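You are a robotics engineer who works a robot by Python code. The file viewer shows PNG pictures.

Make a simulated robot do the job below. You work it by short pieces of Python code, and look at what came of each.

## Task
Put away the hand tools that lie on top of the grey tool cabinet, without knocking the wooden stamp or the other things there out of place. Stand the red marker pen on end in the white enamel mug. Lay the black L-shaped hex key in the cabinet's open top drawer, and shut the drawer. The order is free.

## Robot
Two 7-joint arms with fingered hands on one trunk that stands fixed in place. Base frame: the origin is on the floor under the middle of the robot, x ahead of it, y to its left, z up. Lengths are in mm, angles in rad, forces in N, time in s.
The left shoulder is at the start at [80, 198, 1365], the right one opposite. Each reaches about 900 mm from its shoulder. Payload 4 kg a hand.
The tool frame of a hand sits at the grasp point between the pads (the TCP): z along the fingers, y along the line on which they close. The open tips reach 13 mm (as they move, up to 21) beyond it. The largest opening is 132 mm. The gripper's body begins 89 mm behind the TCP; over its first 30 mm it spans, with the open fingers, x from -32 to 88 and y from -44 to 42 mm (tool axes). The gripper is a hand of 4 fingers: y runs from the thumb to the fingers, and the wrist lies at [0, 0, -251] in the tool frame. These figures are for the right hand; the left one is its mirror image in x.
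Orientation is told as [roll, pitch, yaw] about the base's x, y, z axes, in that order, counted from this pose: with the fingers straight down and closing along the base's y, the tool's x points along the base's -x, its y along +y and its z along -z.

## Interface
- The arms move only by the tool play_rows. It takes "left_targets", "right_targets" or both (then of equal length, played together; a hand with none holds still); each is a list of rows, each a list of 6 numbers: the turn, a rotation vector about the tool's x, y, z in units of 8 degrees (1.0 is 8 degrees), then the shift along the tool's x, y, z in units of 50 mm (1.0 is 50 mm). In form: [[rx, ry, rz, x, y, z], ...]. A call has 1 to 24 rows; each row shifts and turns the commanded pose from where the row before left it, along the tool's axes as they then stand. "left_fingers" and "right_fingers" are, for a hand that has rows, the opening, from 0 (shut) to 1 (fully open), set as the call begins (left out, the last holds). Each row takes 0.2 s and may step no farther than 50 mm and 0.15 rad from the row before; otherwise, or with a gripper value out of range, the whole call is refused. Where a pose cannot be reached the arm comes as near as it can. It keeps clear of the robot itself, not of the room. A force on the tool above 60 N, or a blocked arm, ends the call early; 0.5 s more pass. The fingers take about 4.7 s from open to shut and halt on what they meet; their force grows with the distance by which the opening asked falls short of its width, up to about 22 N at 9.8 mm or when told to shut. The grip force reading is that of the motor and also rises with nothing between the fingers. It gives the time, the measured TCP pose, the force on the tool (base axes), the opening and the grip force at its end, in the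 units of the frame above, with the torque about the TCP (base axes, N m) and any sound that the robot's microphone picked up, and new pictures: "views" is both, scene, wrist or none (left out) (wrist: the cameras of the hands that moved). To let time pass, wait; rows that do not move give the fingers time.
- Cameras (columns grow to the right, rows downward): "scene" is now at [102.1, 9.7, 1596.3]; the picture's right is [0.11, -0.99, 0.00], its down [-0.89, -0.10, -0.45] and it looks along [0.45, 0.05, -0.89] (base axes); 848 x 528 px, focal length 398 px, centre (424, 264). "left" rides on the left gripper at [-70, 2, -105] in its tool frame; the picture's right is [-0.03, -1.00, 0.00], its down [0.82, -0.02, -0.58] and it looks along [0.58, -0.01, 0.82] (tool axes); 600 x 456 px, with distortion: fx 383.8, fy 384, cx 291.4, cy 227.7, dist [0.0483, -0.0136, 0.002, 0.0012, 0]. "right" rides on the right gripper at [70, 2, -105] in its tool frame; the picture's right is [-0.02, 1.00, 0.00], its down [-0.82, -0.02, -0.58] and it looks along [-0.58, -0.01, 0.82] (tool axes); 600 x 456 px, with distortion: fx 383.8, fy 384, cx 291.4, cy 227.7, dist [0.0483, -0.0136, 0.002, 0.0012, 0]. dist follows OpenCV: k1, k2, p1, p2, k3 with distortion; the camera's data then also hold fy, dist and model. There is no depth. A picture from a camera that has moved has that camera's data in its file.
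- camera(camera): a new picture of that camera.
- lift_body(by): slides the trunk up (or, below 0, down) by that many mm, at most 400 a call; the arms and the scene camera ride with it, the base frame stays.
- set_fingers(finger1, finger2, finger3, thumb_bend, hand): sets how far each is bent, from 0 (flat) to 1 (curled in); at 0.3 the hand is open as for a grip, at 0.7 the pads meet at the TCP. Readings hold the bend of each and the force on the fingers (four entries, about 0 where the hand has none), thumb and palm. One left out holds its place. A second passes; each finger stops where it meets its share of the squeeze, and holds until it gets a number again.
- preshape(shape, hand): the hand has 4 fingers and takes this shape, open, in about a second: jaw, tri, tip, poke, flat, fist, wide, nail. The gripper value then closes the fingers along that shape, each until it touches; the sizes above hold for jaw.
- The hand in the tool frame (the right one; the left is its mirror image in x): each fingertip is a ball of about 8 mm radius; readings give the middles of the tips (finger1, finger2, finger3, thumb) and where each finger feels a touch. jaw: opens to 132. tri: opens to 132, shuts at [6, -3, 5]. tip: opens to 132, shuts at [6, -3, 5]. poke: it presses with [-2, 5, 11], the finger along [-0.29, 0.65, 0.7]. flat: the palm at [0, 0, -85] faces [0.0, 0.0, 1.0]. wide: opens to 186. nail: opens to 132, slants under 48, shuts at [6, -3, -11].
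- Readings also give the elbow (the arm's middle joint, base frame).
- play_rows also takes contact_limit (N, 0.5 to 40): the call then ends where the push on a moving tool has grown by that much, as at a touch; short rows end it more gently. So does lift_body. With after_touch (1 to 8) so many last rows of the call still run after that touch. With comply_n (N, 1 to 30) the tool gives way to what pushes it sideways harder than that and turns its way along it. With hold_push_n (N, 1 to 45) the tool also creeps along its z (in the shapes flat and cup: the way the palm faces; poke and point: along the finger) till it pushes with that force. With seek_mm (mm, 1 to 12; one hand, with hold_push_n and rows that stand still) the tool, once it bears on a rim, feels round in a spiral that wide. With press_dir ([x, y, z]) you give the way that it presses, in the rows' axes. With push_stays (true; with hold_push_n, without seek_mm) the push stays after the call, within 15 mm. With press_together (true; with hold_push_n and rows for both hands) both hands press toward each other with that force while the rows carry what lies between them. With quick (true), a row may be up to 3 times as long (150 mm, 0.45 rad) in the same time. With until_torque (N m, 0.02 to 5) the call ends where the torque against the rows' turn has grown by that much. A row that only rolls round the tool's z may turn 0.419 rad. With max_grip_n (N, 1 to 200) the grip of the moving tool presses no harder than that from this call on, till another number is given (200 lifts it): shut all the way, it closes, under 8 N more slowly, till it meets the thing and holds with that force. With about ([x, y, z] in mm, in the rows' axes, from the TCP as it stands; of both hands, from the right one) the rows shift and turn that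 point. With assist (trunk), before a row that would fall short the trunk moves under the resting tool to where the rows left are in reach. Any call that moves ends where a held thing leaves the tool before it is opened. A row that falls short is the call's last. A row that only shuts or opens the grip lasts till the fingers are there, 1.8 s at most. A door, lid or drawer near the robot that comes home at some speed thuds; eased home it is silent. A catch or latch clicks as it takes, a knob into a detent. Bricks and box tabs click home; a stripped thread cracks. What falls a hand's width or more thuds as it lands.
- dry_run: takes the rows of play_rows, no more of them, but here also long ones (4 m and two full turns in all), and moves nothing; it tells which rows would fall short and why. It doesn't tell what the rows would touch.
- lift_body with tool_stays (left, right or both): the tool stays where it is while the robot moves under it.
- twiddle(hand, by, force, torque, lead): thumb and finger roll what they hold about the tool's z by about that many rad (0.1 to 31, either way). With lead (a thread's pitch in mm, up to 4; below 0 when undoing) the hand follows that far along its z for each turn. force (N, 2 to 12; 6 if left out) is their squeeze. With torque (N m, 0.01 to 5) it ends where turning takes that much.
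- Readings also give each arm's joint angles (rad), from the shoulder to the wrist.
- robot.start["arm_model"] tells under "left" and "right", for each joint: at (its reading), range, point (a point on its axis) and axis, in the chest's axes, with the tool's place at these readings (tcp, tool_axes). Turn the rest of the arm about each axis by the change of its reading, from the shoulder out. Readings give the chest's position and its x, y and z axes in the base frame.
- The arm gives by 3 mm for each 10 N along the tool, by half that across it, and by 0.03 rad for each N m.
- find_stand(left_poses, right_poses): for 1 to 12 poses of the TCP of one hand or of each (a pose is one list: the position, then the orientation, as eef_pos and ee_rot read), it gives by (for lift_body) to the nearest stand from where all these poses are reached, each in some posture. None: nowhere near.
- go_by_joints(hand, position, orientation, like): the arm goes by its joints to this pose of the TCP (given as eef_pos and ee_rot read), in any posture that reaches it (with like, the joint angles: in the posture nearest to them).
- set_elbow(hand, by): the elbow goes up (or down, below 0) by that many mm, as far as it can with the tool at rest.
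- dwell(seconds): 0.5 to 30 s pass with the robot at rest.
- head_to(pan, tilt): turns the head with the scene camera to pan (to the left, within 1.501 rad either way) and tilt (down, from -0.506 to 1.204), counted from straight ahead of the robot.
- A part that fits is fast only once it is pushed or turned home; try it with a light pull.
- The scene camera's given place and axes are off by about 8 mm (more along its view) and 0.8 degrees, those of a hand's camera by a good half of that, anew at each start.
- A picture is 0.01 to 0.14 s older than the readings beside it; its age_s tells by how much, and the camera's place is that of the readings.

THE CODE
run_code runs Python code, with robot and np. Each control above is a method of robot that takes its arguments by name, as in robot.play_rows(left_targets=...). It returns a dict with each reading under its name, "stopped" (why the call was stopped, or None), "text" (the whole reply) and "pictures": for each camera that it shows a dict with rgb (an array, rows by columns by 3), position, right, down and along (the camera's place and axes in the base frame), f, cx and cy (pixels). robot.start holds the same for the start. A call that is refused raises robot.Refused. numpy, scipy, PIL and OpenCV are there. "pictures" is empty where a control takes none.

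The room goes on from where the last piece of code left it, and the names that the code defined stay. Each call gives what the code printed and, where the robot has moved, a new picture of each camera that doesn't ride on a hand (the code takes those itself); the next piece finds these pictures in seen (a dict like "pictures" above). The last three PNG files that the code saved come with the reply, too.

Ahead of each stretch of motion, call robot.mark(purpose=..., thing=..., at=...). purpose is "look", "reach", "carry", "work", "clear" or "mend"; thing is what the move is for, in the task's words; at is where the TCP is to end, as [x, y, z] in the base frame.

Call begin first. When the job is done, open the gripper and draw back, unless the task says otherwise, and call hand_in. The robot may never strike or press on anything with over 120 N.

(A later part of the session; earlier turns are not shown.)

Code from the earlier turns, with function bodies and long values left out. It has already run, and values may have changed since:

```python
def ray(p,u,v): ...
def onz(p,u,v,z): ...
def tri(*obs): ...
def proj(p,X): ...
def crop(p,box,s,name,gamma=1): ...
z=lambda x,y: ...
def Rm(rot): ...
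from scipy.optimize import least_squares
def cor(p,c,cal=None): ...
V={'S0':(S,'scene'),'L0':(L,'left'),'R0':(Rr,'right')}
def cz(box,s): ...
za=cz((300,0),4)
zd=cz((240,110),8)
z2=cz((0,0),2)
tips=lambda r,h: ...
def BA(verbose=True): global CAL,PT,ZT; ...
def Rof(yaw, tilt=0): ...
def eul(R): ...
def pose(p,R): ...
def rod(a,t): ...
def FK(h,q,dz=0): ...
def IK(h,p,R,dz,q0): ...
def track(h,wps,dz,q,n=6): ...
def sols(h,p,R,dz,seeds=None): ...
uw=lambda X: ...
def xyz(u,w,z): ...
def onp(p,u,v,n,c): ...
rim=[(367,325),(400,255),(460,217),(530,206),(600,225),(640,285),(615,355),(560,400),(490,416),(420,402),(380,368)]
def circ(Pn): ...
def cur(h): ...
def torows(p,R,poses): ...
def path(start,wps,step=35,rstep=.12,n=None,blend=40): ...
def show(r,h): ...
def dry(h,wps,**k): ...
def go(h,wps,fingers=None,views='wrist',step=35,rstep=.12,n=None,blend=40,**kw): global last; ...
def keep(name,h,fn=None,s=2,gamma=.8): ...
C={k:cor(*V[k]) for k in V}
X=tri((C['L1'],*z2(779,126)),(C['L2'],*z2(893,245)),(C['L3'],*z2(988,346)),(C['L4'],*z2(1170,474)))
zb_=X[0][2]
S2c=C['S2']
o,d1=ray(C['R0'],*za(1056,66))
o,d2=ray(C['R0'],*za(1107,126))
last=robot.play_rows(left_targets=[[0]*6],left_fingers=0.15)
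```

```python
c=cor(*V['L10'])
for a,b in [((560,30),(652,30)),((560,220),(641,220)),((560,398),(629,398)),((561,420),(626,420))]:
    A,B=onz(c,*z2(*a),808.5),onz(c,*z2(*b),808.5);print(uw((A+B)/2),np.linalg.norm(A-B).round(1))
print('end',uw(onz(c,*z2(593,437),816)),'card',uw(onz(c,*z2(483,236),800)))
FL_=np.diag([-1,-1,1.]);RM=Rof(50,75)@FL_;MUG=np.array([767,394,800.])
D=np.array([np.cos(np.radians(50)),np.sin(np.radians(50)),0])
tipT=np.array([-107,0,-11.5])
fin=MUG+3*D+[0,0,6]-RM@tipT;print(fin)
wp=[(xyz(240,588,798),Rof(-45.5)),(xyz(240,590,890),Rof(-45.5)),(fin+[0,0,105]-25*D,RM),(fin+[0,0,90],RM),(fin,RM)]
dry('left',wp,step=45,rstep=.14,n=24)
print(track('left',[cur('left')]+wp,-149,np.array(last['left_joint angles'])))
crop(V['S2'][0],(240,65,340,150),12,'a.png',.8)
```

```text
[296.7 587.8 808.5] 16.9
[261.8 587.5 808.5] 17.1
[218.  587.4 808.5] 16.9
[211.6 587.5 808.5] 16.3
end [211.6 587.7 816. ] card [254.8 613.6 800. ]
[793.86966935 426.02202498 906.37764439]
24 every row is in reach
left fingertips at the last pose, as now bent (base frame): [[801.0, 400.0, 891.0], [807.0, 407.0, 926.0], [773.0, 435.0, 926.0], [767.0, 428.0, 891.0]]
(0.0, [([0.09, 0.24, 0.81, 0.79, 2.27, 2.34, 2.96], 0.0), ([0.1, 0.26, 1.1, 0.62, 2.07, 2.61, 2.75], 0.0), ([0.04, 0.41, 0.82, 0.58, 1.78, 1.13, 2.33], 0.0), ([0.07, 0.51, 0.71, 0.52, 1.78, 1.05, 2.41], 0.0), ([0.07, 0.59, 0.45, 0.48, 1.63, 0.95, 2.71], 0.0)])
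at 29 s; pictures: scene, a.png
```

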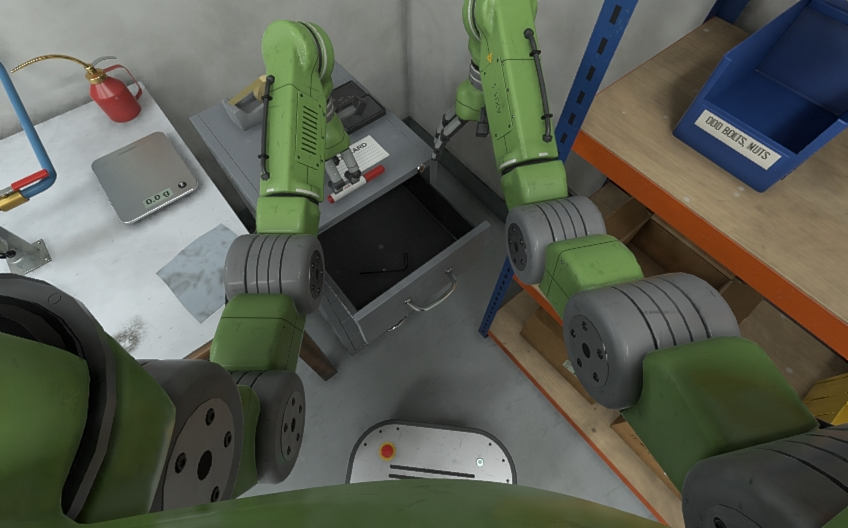

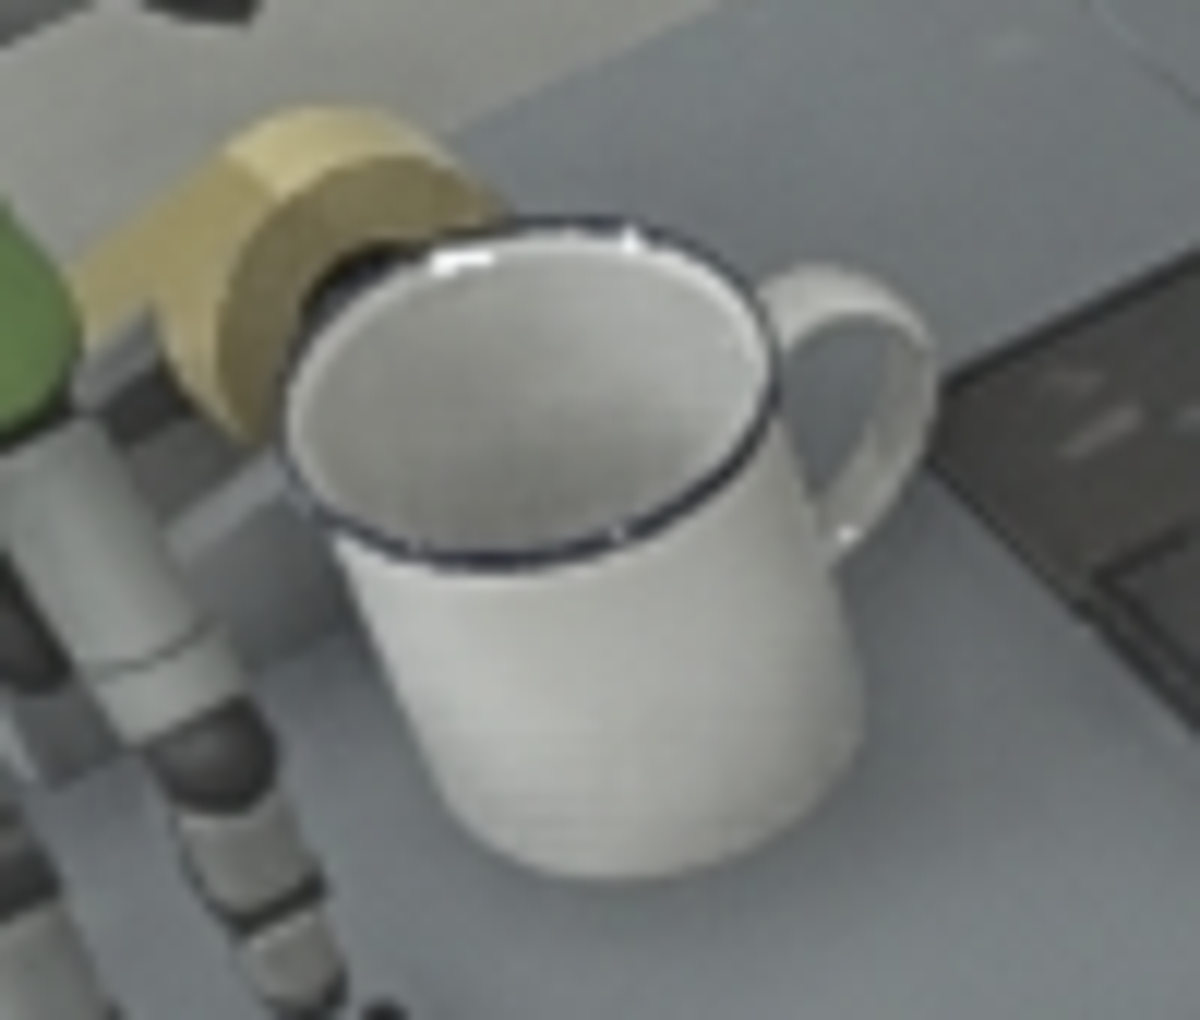

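```python
go('left',[(xyz(239.5,587.7,801),Rof(-45))],n=5,views='none')
last=robot.play_rows(left_targets=[[0]*6]*6,hold_push_n=3);show(last,'left')
keep('L11','left','a.png')
```

```text
t 30.1 stopped None {'eef_pos': [584.4, 246.1, 802.1], 'ee_rot': [-0.002, -0.001, -0.79], 'force': [-0.1, -0.8, -0.1], 'moment': [0.03, 0.01, 0.02], 'finger_gap': 26.7, 'finger_force': 0.2, 'shape': 'nail', 'bend': [0.67, 0.67, 0.67, 0.5], 'finger forces': [0.0, 0.0, 0.0, 0.0, 0.1, 0.0], 'fingertips': [[-17.8, 22.6, -11.2], [18.3, 21.6, -11.0], [17.4, -21.6, -11.0], [-18.1, -22.2, -10.8]], 'joint angles': [0.096, 0.234, 0.812, 0.819, 2.253, 2.37, 2.936], 'elbow': [281.2, 215.9, 1000.6]} uw [239.2 587.3 802.1]
   left joints allow a turn about the tool's z of: [6.109, -0.175]
   chest position: [2.9, 0.1, 1217.0]
t 31.6 stopped None {'eef_pos': [585.6, 245.8, 797.8], 'ee_rot': [-0.002, 0.001, -0.781], 'force': [-1.3, -0.3, 3.9], 'mean force': [0.0, 0.11, 1.55], 'moment': [0.0, -0.01, -0.01], 'finger_gap': 27.7, 'finger_force': 0.1, 'shape': 'nail', 'bend': [0.67, 0.67, 0.67, 0.51], 'finger forces': [1.2, 0.7, 1.3, 0.0, 0.1, 0.1], 'fingertips': [[-17.8, 22.6, -11.2], [18.3, 21.6, -11.0], [17.4, -21.6, -11.0], [-18.1, -22.2, -10.8]], 'touch': [[-18.8, 24.6, -4.2], [19.5, 17.8, -2.7], [18.2, -17.3, -2.4], None], 'joint angles': [0.096, 0.237, 0.796, 0.826, 2.262, 2.358, 2.955], 'elbow': [279.6, 216.6, 997.6]} uw [240.3 587.9 797.8]
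   left joints allow a turn about the tool's z of: [6.109, -0.175]
   chest position: [2.4, 0.0, 1217.0]
at 32 s; pictures: scene, a.png
```

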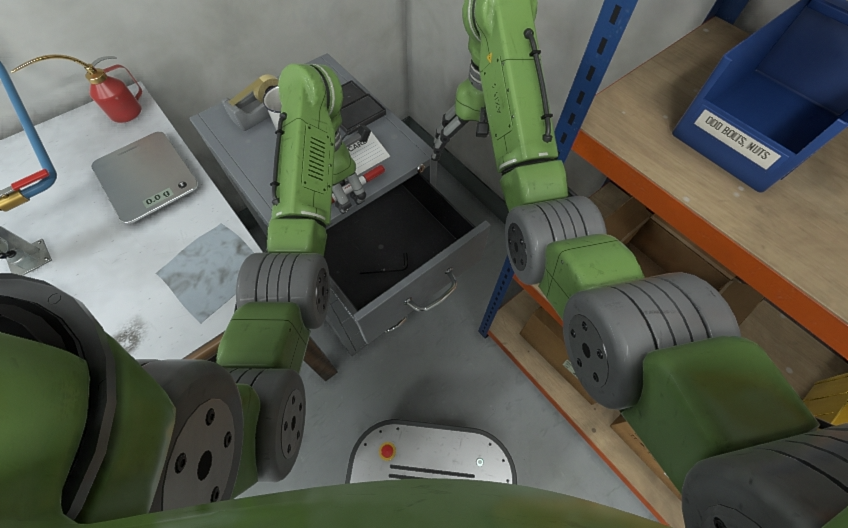

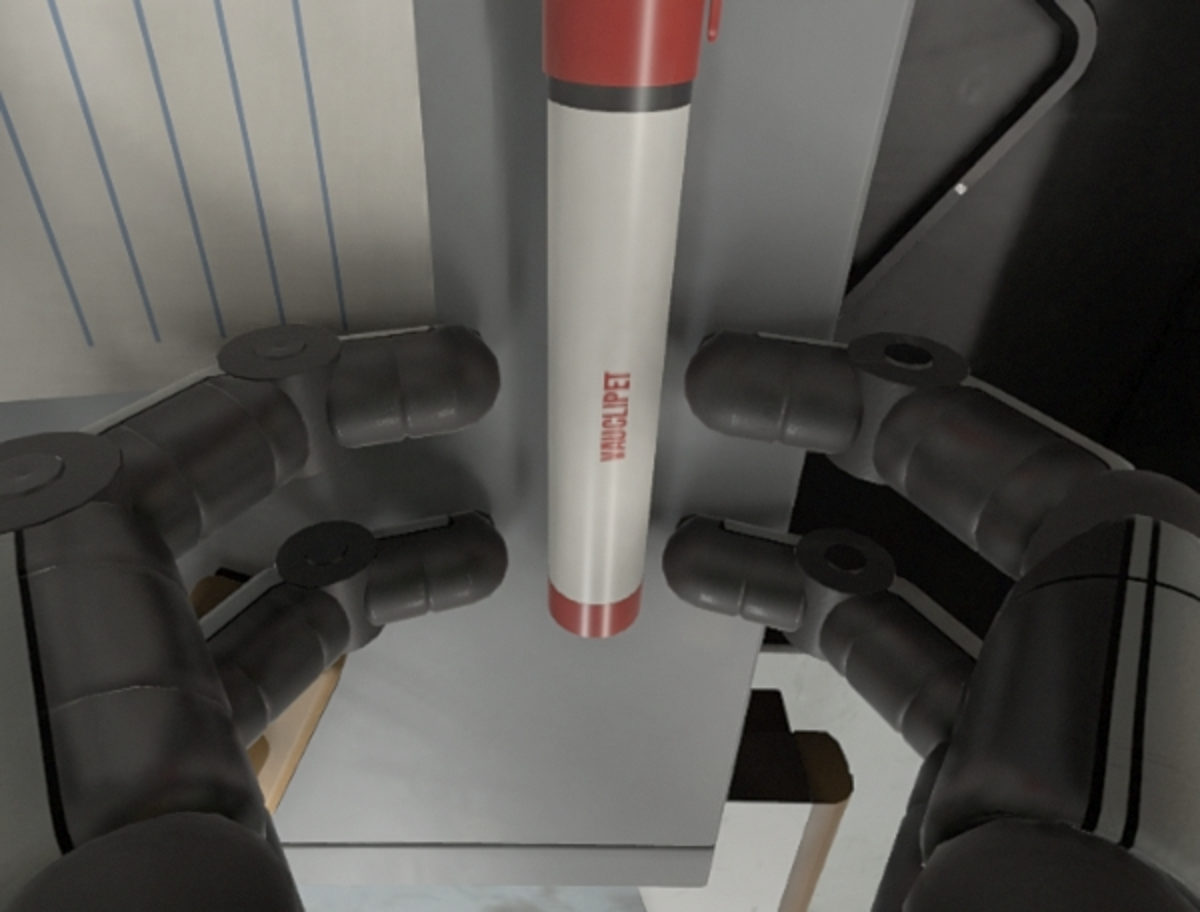

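```python
last=robot.play_rows(left_targets=[[0]*6],left_fingers=0,max_grip_n=6,hold_push_n=3);show(last,'left')
f=last['left_finger forces']
if 12<last['left_finger_gap']<20 and min(f[0],f[1],f[2],f[4])>.8:
    robot.mark(purpose='carry',thing='red marker pen',at=[794,426,906])
    last=robot.play_rows(left_targets=[[0,0,0,0,0,-.1]]+[[0,0,0,0,0,-.16]]*3);show(last,'left')
keep('L12','left','a.png')
```

```text
t 32.8 stopped None {'eef_pos': [585.9, 245.6, 797.4], 'ee_rot': [-0.002, 0.002, -0.781], 'force': [0.3, -1.2, 2.8], 'moment': [0.04, 0.06, 0.01], 'finger_gap': 14.5, 'finger_force': 5.8, 'shape': 'nail', 'bend': [0.72, 0.72, 0.72, 0.55], 'finger forces': [3.3, 5.1, 5.6, 0.0, 2.9, 0.0], 'fingertips': [[-17.8, 13.9, -12.0], [17.2, 14.4, -11.4], [17.9, -14.0, -11.4], [-17.4, -15.1, -12.6]], 'touch': [[-18.3, 8.0, -11.2], [19.3, 10.4, -9.9], [18.1, -9.5, -9.4], [-18.6, -8.4, -12.8]], 'joint angles': [0.096, 0.239, 0.794, 0.822, 2.262, 2.358, 2.955], 'elbow': [280.3, 215.9, 998.3]} uw [240.6 588.  797.4]
   left joints allow a turn about the tool's z of: [6.109, -0.175]
   chest position: [2.7, 0.0, 1217.0]
t 34.0 stopped None {'eef_pos': [584.9, 246.2, 823.7], 'ee_rot': [-0.004, -0.003, -0.784], 'force': [-0.9, -0.6, -0.3], 'moment': [0.01, 0.02, -0.04], 'finger_gap': 14.5, 'finger_force': 5.6, 'shape': 'nail', 'bend': [0.72, 0.72, 0.72, 0.55], 'finger forces': [3.3, 4.5, 4.6, 0.0, 3.0, 0.0], 'fingertips': [[-17.8, 13.9, -12.0], [17.2, 14.4, -11.4], [17.9, -14.0, -11.4], [-17.4, -15.1, -12.6]], 'touch': [[-18.8, 7.1, -12.4], [18.1, 8.8, -10.5], [19.0, -7.6, -11.0], [-19.6, -9.1, -11.8]], 'joint angles': [0.096, 0.232, 0.874, 0.801, 2.194, 2.454, 2.885], 'elbow': [284.8, 218.7, 1010.4]} uw [239.5 587.7 823.7]
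   left joints allow a turn about the tool's z of: [6.109, -0.349]
   chest position: [2.9, 0.1, 1217.0]
at 34 s; pictures: scene, a.png
```

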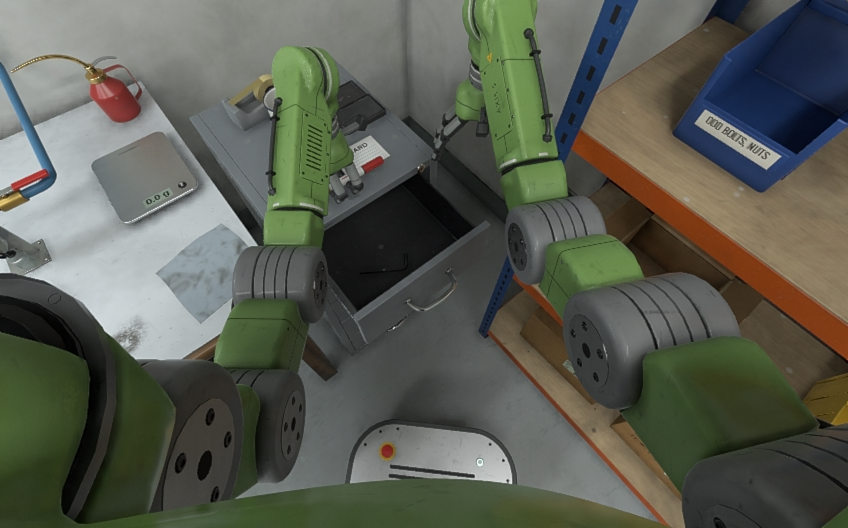

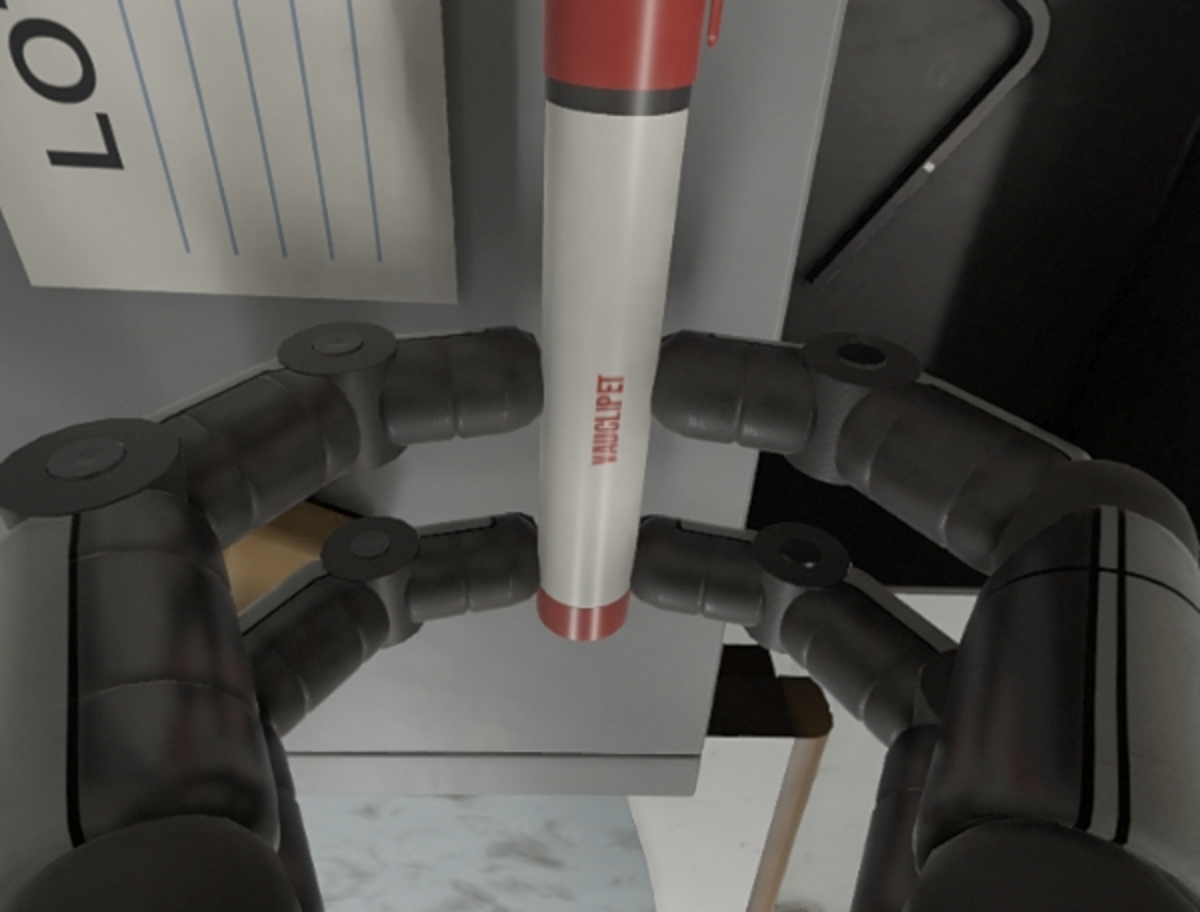

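```python
ze=cz((240,65),12)
rim2=[(283,420),(310,335),(380,270),(470,234),(570,222),(680,242),(750,300),(775,380),(740,455),(660,520),(570,555),(470,565),(370,541),(305,490)]
base2=[(475,835),(540,868),(620,880),(700,870),(780,835),(845,770)]
base0=[(455,538),(480,558),(550,575),(620,558),(670,515)]
for h in (72,76,80,84): print(h,circ(np.array([onz(C['S0'],*zd(*q),800+h) for q in rim])),circ(np.array([onz(C['S2'],*ze(*q),800+h) for q in rim2])))
def fm(x):
    r=[np.linalg.norm(onz(C['S0'],*zd(*q),800+x[2])[:2]-x[:2])-x[3] for q in rim]+[np.linalg.norm(onz(C['S2'],*ze(*q),800+x[2])[:2]-x[:2])-x[3] for q in rim2]
    r+=[np.linalg.norm(onz(C['S0'],*zd(*q),802)[:2]-x[:2])-x[4] for q in base0]+[np.linalg.norm(onz(C['S2'],*ze(*q),802)[:2]-x[:2])-x[4] for q in base2]
    for q in [(345,570),(425,760),(795,470),(855,660)]:
        o,d=ray(C['S2'],*ze(*q));d=d[:2]/np.linalg.norm(d[:2]);e=x[:2]-o[:2];r.append(abs(e[0]*d[1]-e[1]*d[0])-x[4])
    return r
s=least_squares(fm,[767,394,78,42,41]);print(s.x.round(1),np.round(s.fun,1))
MUG=np.r_[s.x[:2],800]
print('tape top',uw(tri((C['S0'],*zd(352,183)),(C['S2'],*ze(272,200)))[0]))
fin=MUG+2*D+[0,0,6]-RM@tipT;print(fin)
wp=[(xyz(240,590,890),Rof(-46)),(fin+[0,0,115]-30*D,RM),(fin+[0,0,100]-8*D,RM)]
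for p,R in path(cur('left'),wp,step=32,rstep=.115,blend=30):
    print(uw(p).round(0),'cap',uw(p+R@tipT).round(0),'cam',uw(p+R@[-95,0,-100]).round(0),'wrist',uw(p+R@[0,0,-251]).round(0))
print(uw(MUG));dry('left',wp,step=32,rstep=.115,blend=30)
```

```text
72 (array([775.3, 398. ]), np.float64(42.7)) (array([776.7, 398.7]), np.float64(44.1))
76 (array([771.6, 396. ]), np.float64(42.5)) (array([772.1, 396.1]), np.float64(43.8))
80 (array([767.9, 393.9]), np.float64(42.2)) (array([767.4, 393.5]), np.float64(43.5))
84 (array([764.2, 391.9]), np.float64(42.0)) (array([762.8, 391. ]), np.float64(43.2))
[769.8 395.2  77.8  43.1  40.9] [-1.7 -1.4 -0.3  0.  -0.1 -1.4 -2.   0.   0.3 -0.4 -1.3 -0.8  0.   1.2  1.1  1.   1.1 -0.1  0.6  0.5  0.7  1.2  1.3  0.6 -0.2  0.6  0.3  0.2 -0.3 -1.3 -0.
 -0.2  0.1  0.4  0.4  0.   0.3  0.5 -0.4 -0.4]
tape top [257.5 911.2 867.5]
[796.06665554 426.44708129 906.37764439]
[240. 588. 834.] cap [346. 588. 846.] cam [334. 588. 934.] wrist [ 239.  589. 1085.]
[240. 589. 854.] cap [347. 588. 866.] cam [335. 588. 955.] wrist [ 239.  589. 1106.]
[240. 592. 881.] cap [347. 589. 891.] cam [336. 589. 980.] wrist [ 243.  590. 1132.]
[241. 602. 896.] cap [348. 593. 902.] cam [341. 590. 991.] wrist [ 254.  590. 1147.]
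[243. 617. 904.] cap [349. 600. 903.] cam [346. 592. 992.] wrist [ 269.  588. 1152.]
[244. 631. 912.] cap [348. 607. 903.] cam [351. 594. 991.] wrist [ 283.  586. 1156.]
[245. 645. 920.] cap [347. 614. 903.] cam [353. 596. 990.] wrist [ 295.  584. 1158.]
[247. 660. 928.] cap [345. 623. 902.] cam [355. 599. 988.] wrist [ 306.  581. 1158.]
[248. 674. 935.] cap [342. 632. 902.] cam [355. 602. 985.] wrist [ 314.  578. 1157.]
[250. 689. 943.] cap [337. 642. 902.] cam [353. 606. 982.] wrist [ 322.  575. 1155.]
[251. 703. 951.] cap [332. 653. 902.] cam [350. 612. 979.] wrist [ 327.  572. 1151.]
[252. 717. 958.] cap [327. 664. 902.] cam [346. 618. 975.] wrist [ 330.  570. 1146.]
[254. 732. 966.] cap [321. 677. 902.] cam [341. 625. 972.] wrist [ 331.  568. 1140.]
[255. 746. 974.] cap [314. 691. 903.] cam [334. 633. 968.] wrist [ 330.  568. 1134.]
[257. 761. 982.] cap [307. 706. 904.] cam [326. 643. 964.] wrist [ 327.  568. 1127.]
[258. 775. 989.] cap [299. 721. 906.] cam [318. 654. 962.] wrist [ 323.  570. 1119.]
[260. 789. 997.] cap [292. 738. 908.] cam [308. 666. 959.] wrist [ 316.  573. 1111.]
[ 261.  804. 1005.] cap [284. 755. 912.] cam [298. 680. 957.] wrist [ 308.  578. 1103.]
[ 262.  818. 1013.] cap [276. 774. 916.] cam [287. 695. 956.] wrist [ 298.  584. 1095.]
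[ 263.  835. 1015.] cap [269. 794. 916.] cam [278. 713. 952.] wrist [ 289.  595. 1085.]
[ 263.  848. 1012.] cap [266. 809. 912.] cam [273. 727. 946.] wrist [ 284.  606. 1077.]
[ 262.  856. 1006.] cap [265. 818. 906.] cam [273. 736. 940.] wrist [ 283.  615. 1071.]
[264.9 823.8 800. ]
22 every row is in reach
left fingertips at the last pose, as now bent (base frame): [[792.0, 397.0, 994.0], [798.0, 405.0, 1029.0], [777.0, 423.0, 1029.0], [770.0, 416.0, 994.0]]
at 34 s; pictures: scene
```

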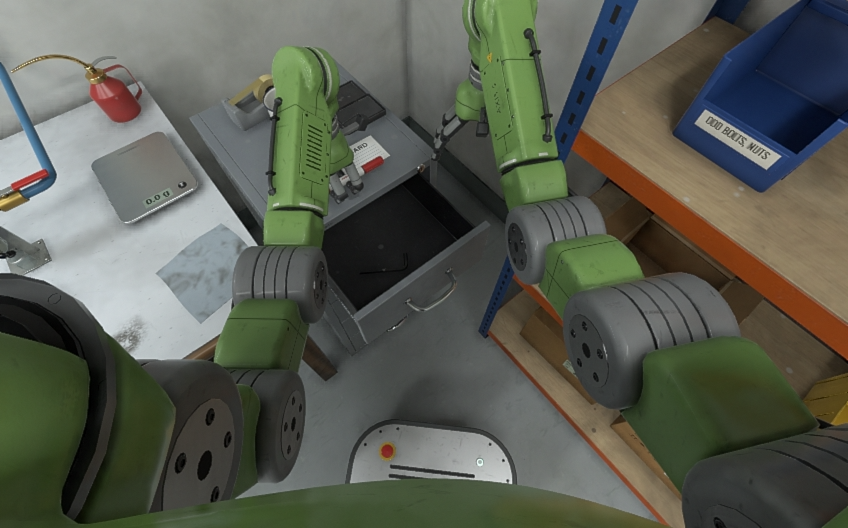

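```python
go('left',wp,step=32,rstep=.115,blend=30)
keep('L13','left','a.png');keep('S13','scene');crop(V['S13'][0],(200,0,440,220),5,'b.png',.8)
p,R=cur('left');print('cap',p+R@tipT,proj(cor(*V['S13']),p+R@tipT))
```

```text
t 39.4 stopped None {'eef_pos': [791.3, 419.1, 1009.1], 'ee_rot': [-0.016, 1.311, -2.287], 'force': [-0.6, 0.9, -0.4], 'moment': [0.0, -0.01, 0.08], 'finger_gap': 14.5, 'finger_force': 5.9, 'shape': 'nail', 'bend': [0.72, 0.72, 0.72, 0.55], 'finger forces': [3.1, 4.5, 4.7, 0.0, 2.7, 0.0], 'fingertips': [[-17.8, 13.9, -12.0], [17.2, 14.4, -11.4], [17.9, -14.0, -11.4], [-17.5, -16.3, -12.2]], 'touch': [[-17.2, 6.4, -12.0], [18.9, 7.6, -11.2], [17.9, -8.1, -10.7], [-19.0, -9.1, -12.0]], 'joint angles': [0.063, 0.478, 0.71, 0.621, 1.798, 1.1, 2.325], 'elbow': [327.2, 211.7, 1038.6]} uw [ 263.2  855.9 1009.1]
   left joints allow a turn about the tool's z of: [5.585, -0.698]
   chest position: [4.6, 0.3, 1217.0]
cap [766.09739978 389.8636744  908.64445656] [[280.80135293  86.50151708]]
at 39 s; pictures: scene, a.png, b.png
```

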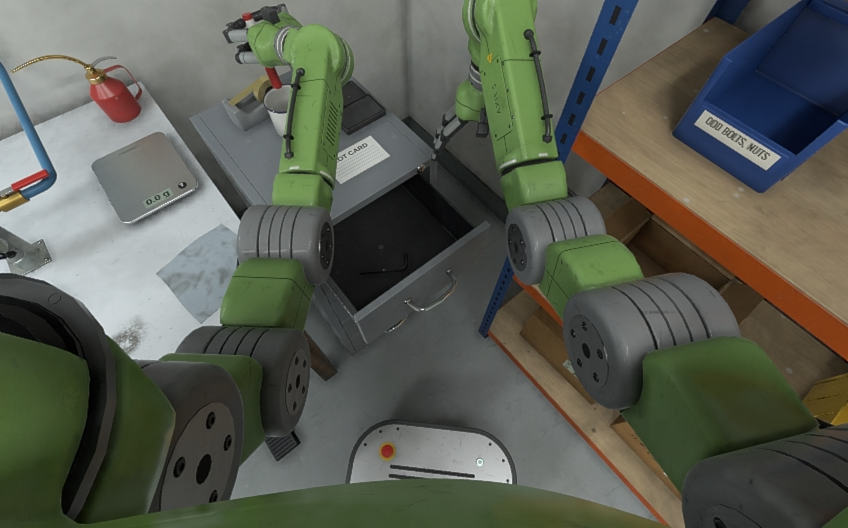

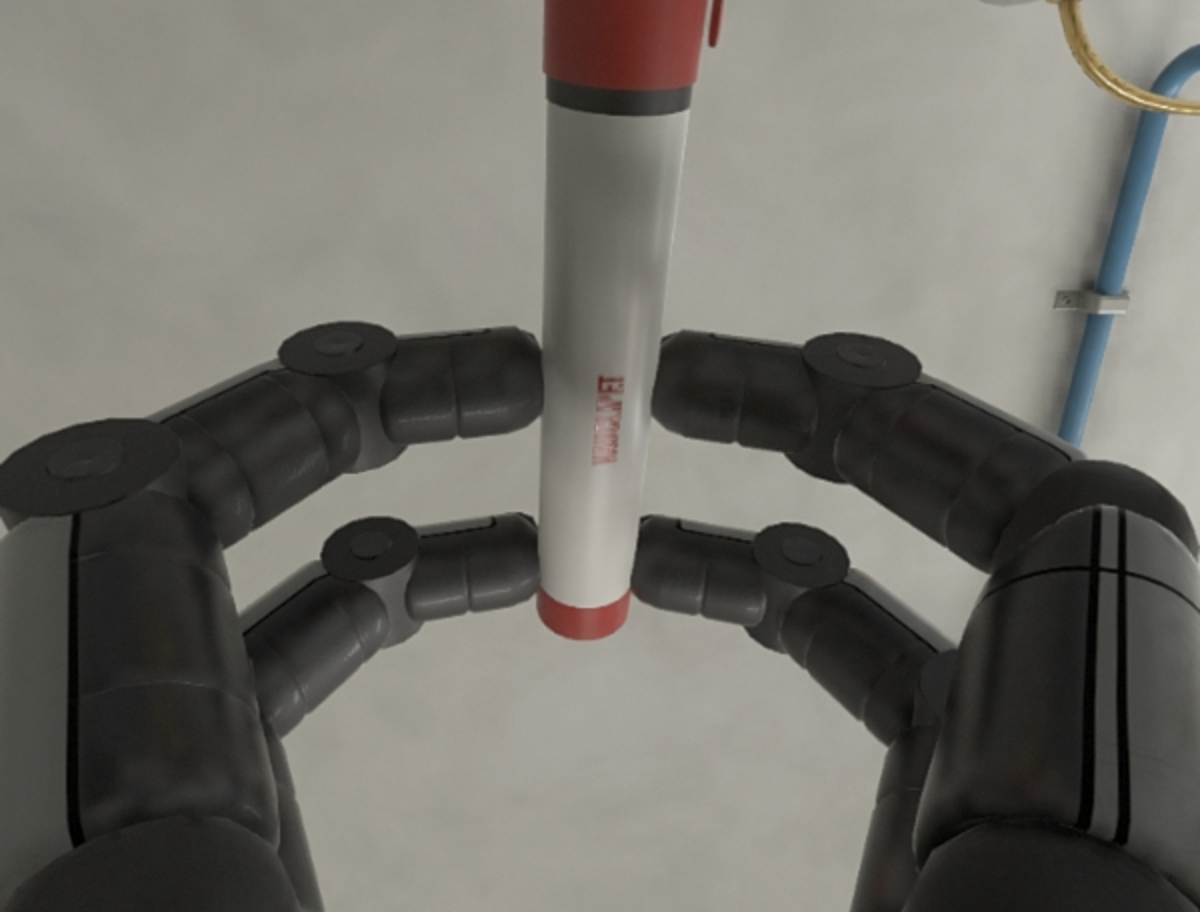

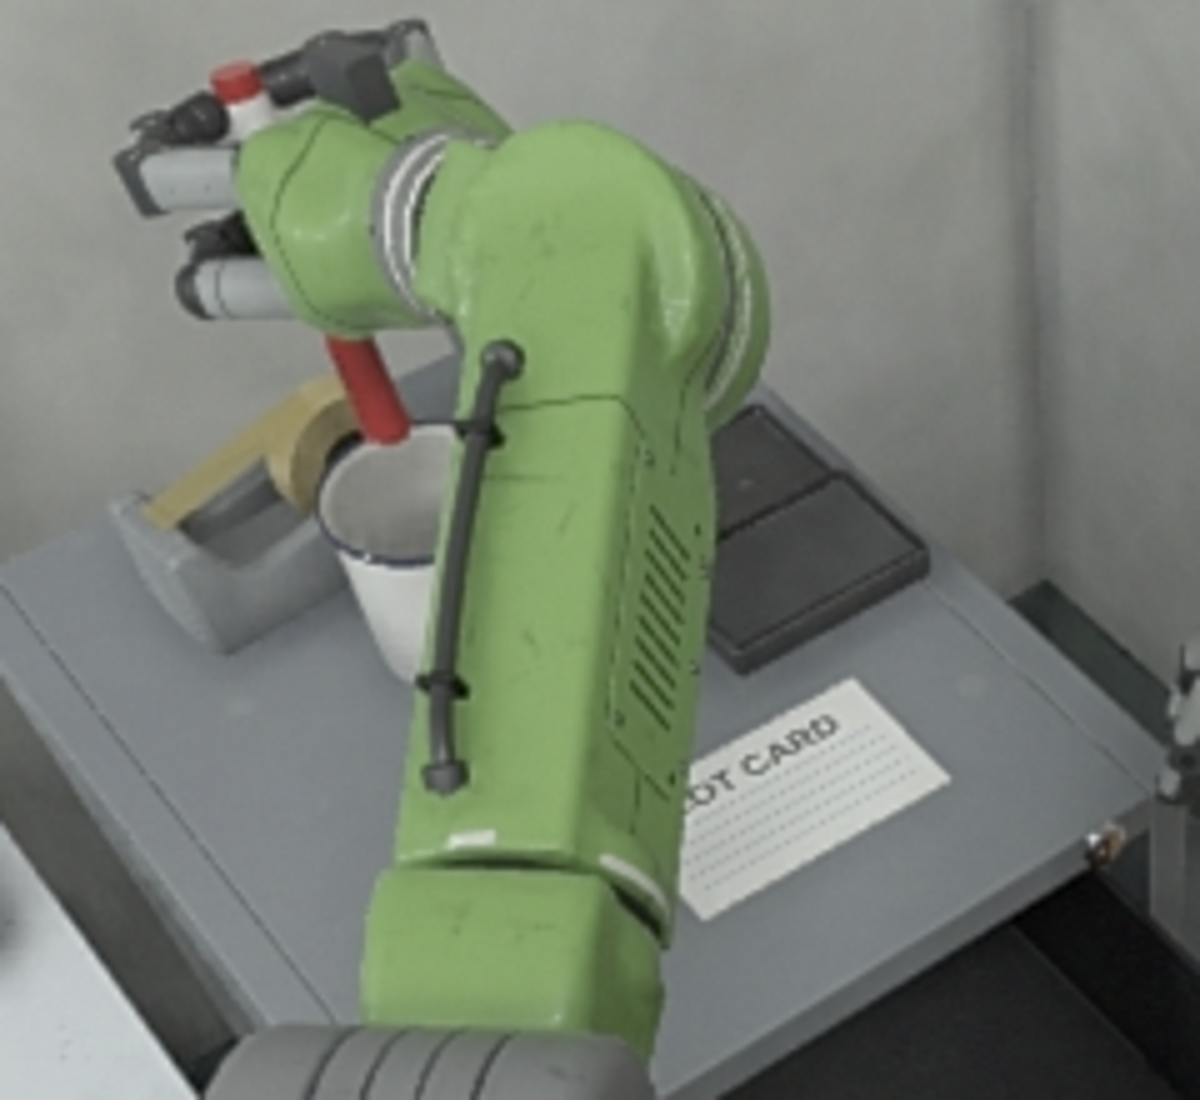

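```python
c=cor(*V['L13']);s13=cor(*V['S13']);zf=cz((200,0),5)
n=R[:,2]
for a,b in [((547,100),(690,100)),((540,590),(631,590))]:
    A,B=[R.T@(onp(c,*z2(*q),n,p@n-11.5)-p) for q in (a,b)];print(((A+B)/2).round(1),np.linalg.norm(A-B).round(1))
print('tail',proj(s13,p+R@[28.5,0,-11.5]),zf(236,70),'cap',proj(s13,p+R@[-106,-1,-11.5]),zf(389,430))
print('card',proj(s13,PT['cardFR']),zf(951,778),'lock',proj(s13,PT['lock']),zf(1104,845))
print(onz(s13,*zf(389,430),909.5),onz(s13,*zf(236,70),(p+R@[28.5,0,-11.5])[2]),p+R@[28.5,0,-11.5])
print([np.linalg.norm(onz(s13,*zf(*q),877.8)[:2]-MUG[:2]).round(1) for q in [(318,495),(340,542),(400,562),(440,424),(345,445)]])
```

```text
[-56.7  -0.3 -11.5] 17.2
[ 26.3   1.3 -11.5] 16.7
tail [[246.89216224  13.79753746]] (246.7, 13.5) cap [[280.17188545  86.25729275]] (277.3, 85.5)
card [[388.99258264 154.92100893]] (389.7, 155.1) lock [[420.83594747 167.93789236]] (420.3, 168.5)
[767.2469125  397.27081113 909.5       ] [ 789.7923029   416.74702747 1039.59739072] [ 788.94958263  416.11927903 1039.59739072]
[np.float64(42.8), np.float64(42.0), np.float64(43.0), np.float64(42.3), np.float64(46.8)]
at 39 s; pictures: none, as the robot has not moved
```

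```python
tipT=np.array([-106,-3,-11.5]);fin=MUG+2*D+[0,0,6]-RM@tipT;print(fin)
go('left',[(fin+[0,0,18],RM)],step=22)
keep('L14','left','a.png');keep('S14','scene');crop(V['S14'][0],(200,0,440,220),5,'b.png',.8)
```

```text
[798.1984232  424.32045157 905.41171857]
t 41.2 stopped None {'eef_pos': [798.6, 423.7, 923.3], 'ee_rot': [0.009, 1.308, -2.266], 'force': [0.0, 0.4, -0.7], 'moment': [0.06, -0.04, 0.01], 'finger_gap': 14.3, 'finger_force': 6.2, 'shape': 'nail', 'bend': [0.72, 0.72, 0.72, 0.55], 'finger forces': [3.0, 4.4, 4.9, 0.0, 2.7, 0.0], 'fingertips': [[-18.9, 12.7, -11.2], [17.2, 14.4, -11.4], [17.9, -14.0, -11.4], [-18.4, -15.1, -11.0]], 'touch': [[-18.4, 7.3, -11.7], [19.7, 7.4, -10.8], [18.1, -7.1, -11.1], [-19.1, -9.5, -11.5]], 'joint angles': [0.07, 0.581, 0.449, 0.56, 1.682, 0.977, 2.616], 'elbow': [334.8, 212.0, 1020.7]} uw [265.1 864.3 923.3]
   left joints allow a turn about the tool's z of: [5.76, -0.349]
   chest position: [4.6, 0.3, 1217.0]
at 41 s; pictures: scene, a.png, b.png
```

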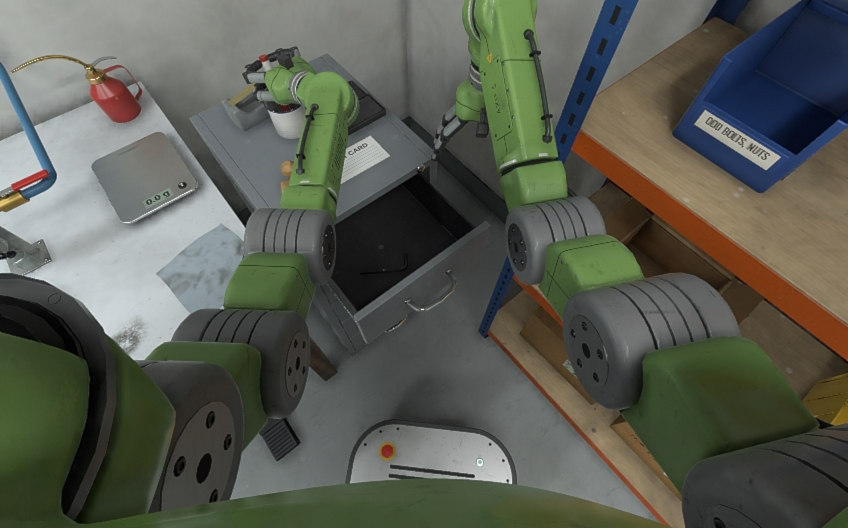

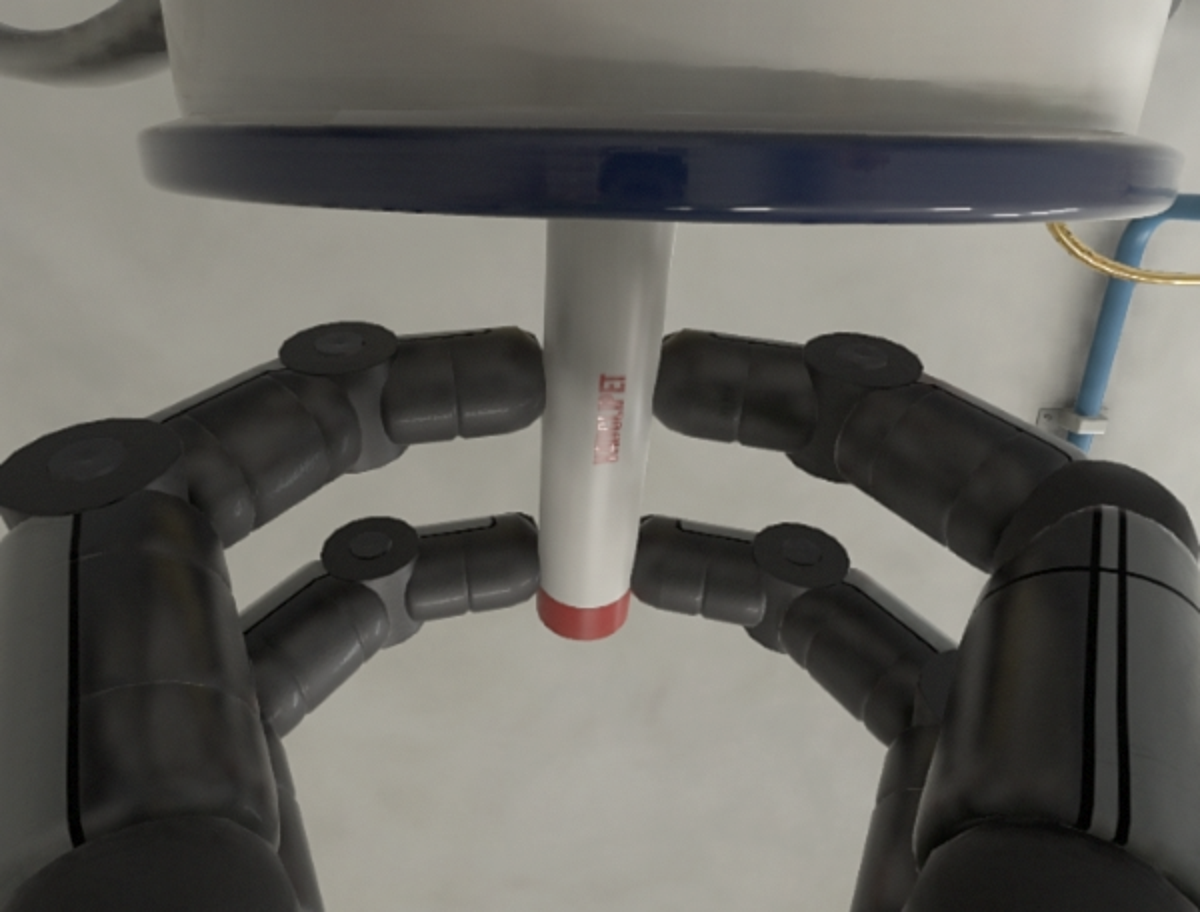

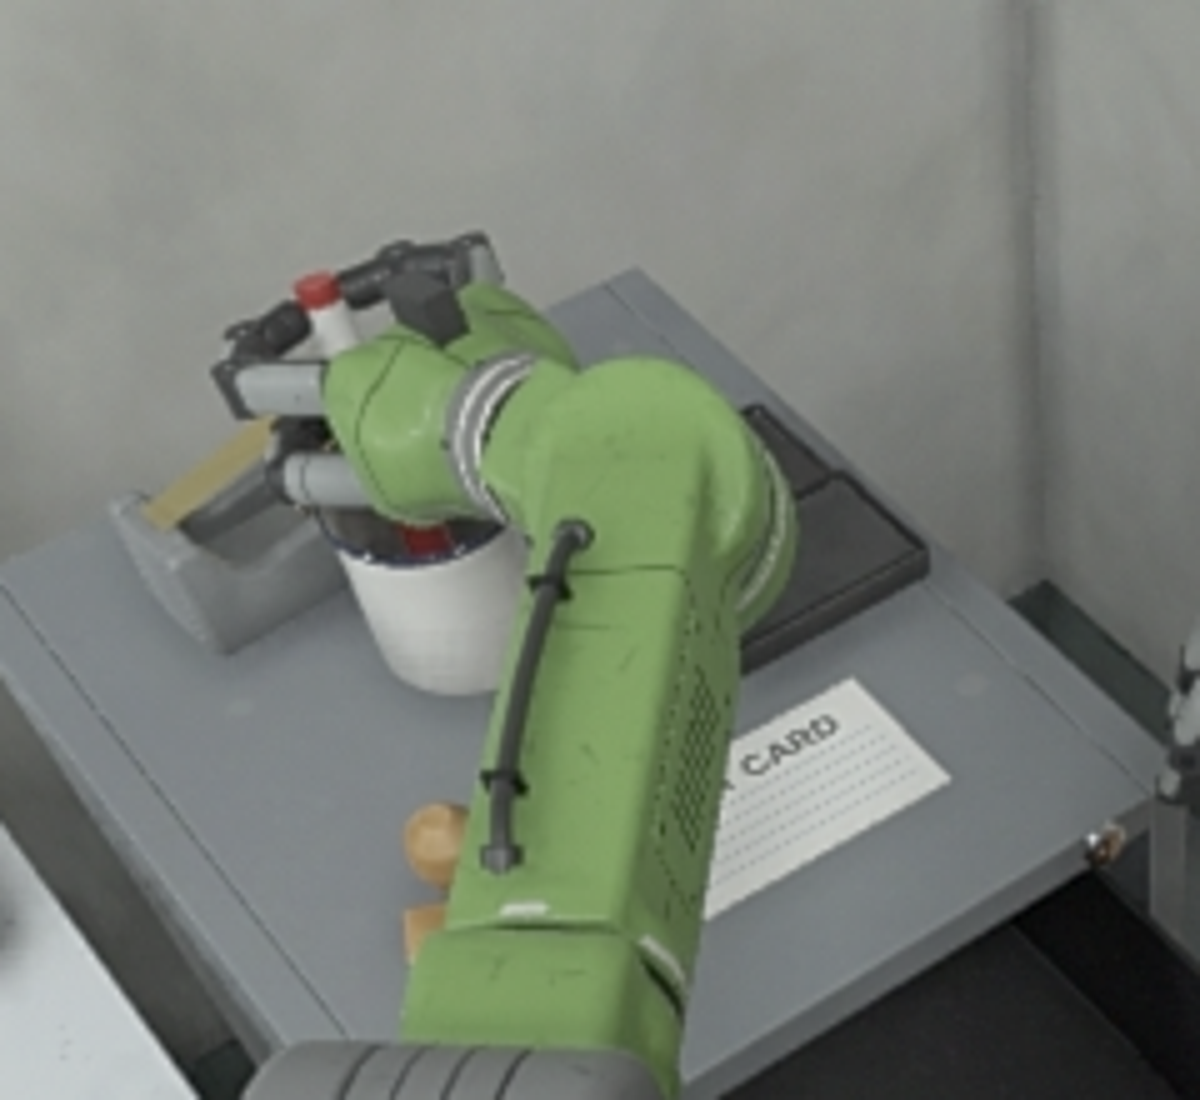

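```python
c=cor(*V['L14']);o,d1=ray(c,*z2(140,152));o,d2=ray(c,*z2(1183,172))
a1,a2=np.arctan2(d1[1],d1[0]),np.arctan2(d2[1],d2[0]);am=(a1+a2)/2;dist=44.3/np.sin(abs(a1-a2)/2)
print('cam',o,'mug',o[:2]+dist*np.array([np.cos(am),np.sin(am)]),'rim z',o[2]+d1[2]*dist*np.cos(abs(a1-a2)/2))
go('left',[(fin+[-2,1,-3],RM)],n=9,contact_limit=2)
keep('L15','left','a.png');keep('S15','scene');crop(V['S15'][0],(200,0,440,220),5,'b.png',.8)
```

```text
cam [718.96207068 323.13653596 878.57424344] mug [768.41599894 391.34099926] rim z 878.3500187266158
t 43.5 stopped stopped in row 9 (left hand): the force on the tool changed by as much as was asked; the commanded pose now lies on the row's line, as far along as the tool got {'eef_pos': [797.3, 424.0, 905.5], 'ee_rot': [-0.021, 1.31, -2.284], 'force': [-0.8, -0.2, 0.4], 'moment': [-0.05, 0.02, -0.01], 'finger_gap': 14.4, 'finger_force': 6.0, 'shape': 'nail', 'bend': [0.72, 0.72, 0.72, 0.55], 'finger forces': [3.0, 4.6, 4.8, 0.0, 2.9, 0.0], 'fingertips': [[-18.9, 12.7, -11.2], [17.2, 14.4, -11.4], [17.9, -14.0, -11.4], [-18.4, -15.1, -11.0]], 'touch': [[-17.8, 7.4, -11.8], [18.4, 8.0, -11.0], [17.7, -8.3, -10.6], [-18.7, -8.6, -11.6]], 'joint angles': [0.07, 0.606, 0.389, 0.548, 1.639, 0.969, 2.679], 'elbow': [334.0, 214.9, 1016.3]} uw [264.  863.6 905.5]
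   left joints allow a turn about the tool's z of: [5.934, -0.349]
   chest position: [4.7, 0.3, 1217.0]
   stopped in row 9 (left hand): the force on the tool changed by as much as was asked; the commanded pose now lies on the row's line, as far along as the tool got
at 43 s; pictures: scene, a.png, b.png
```

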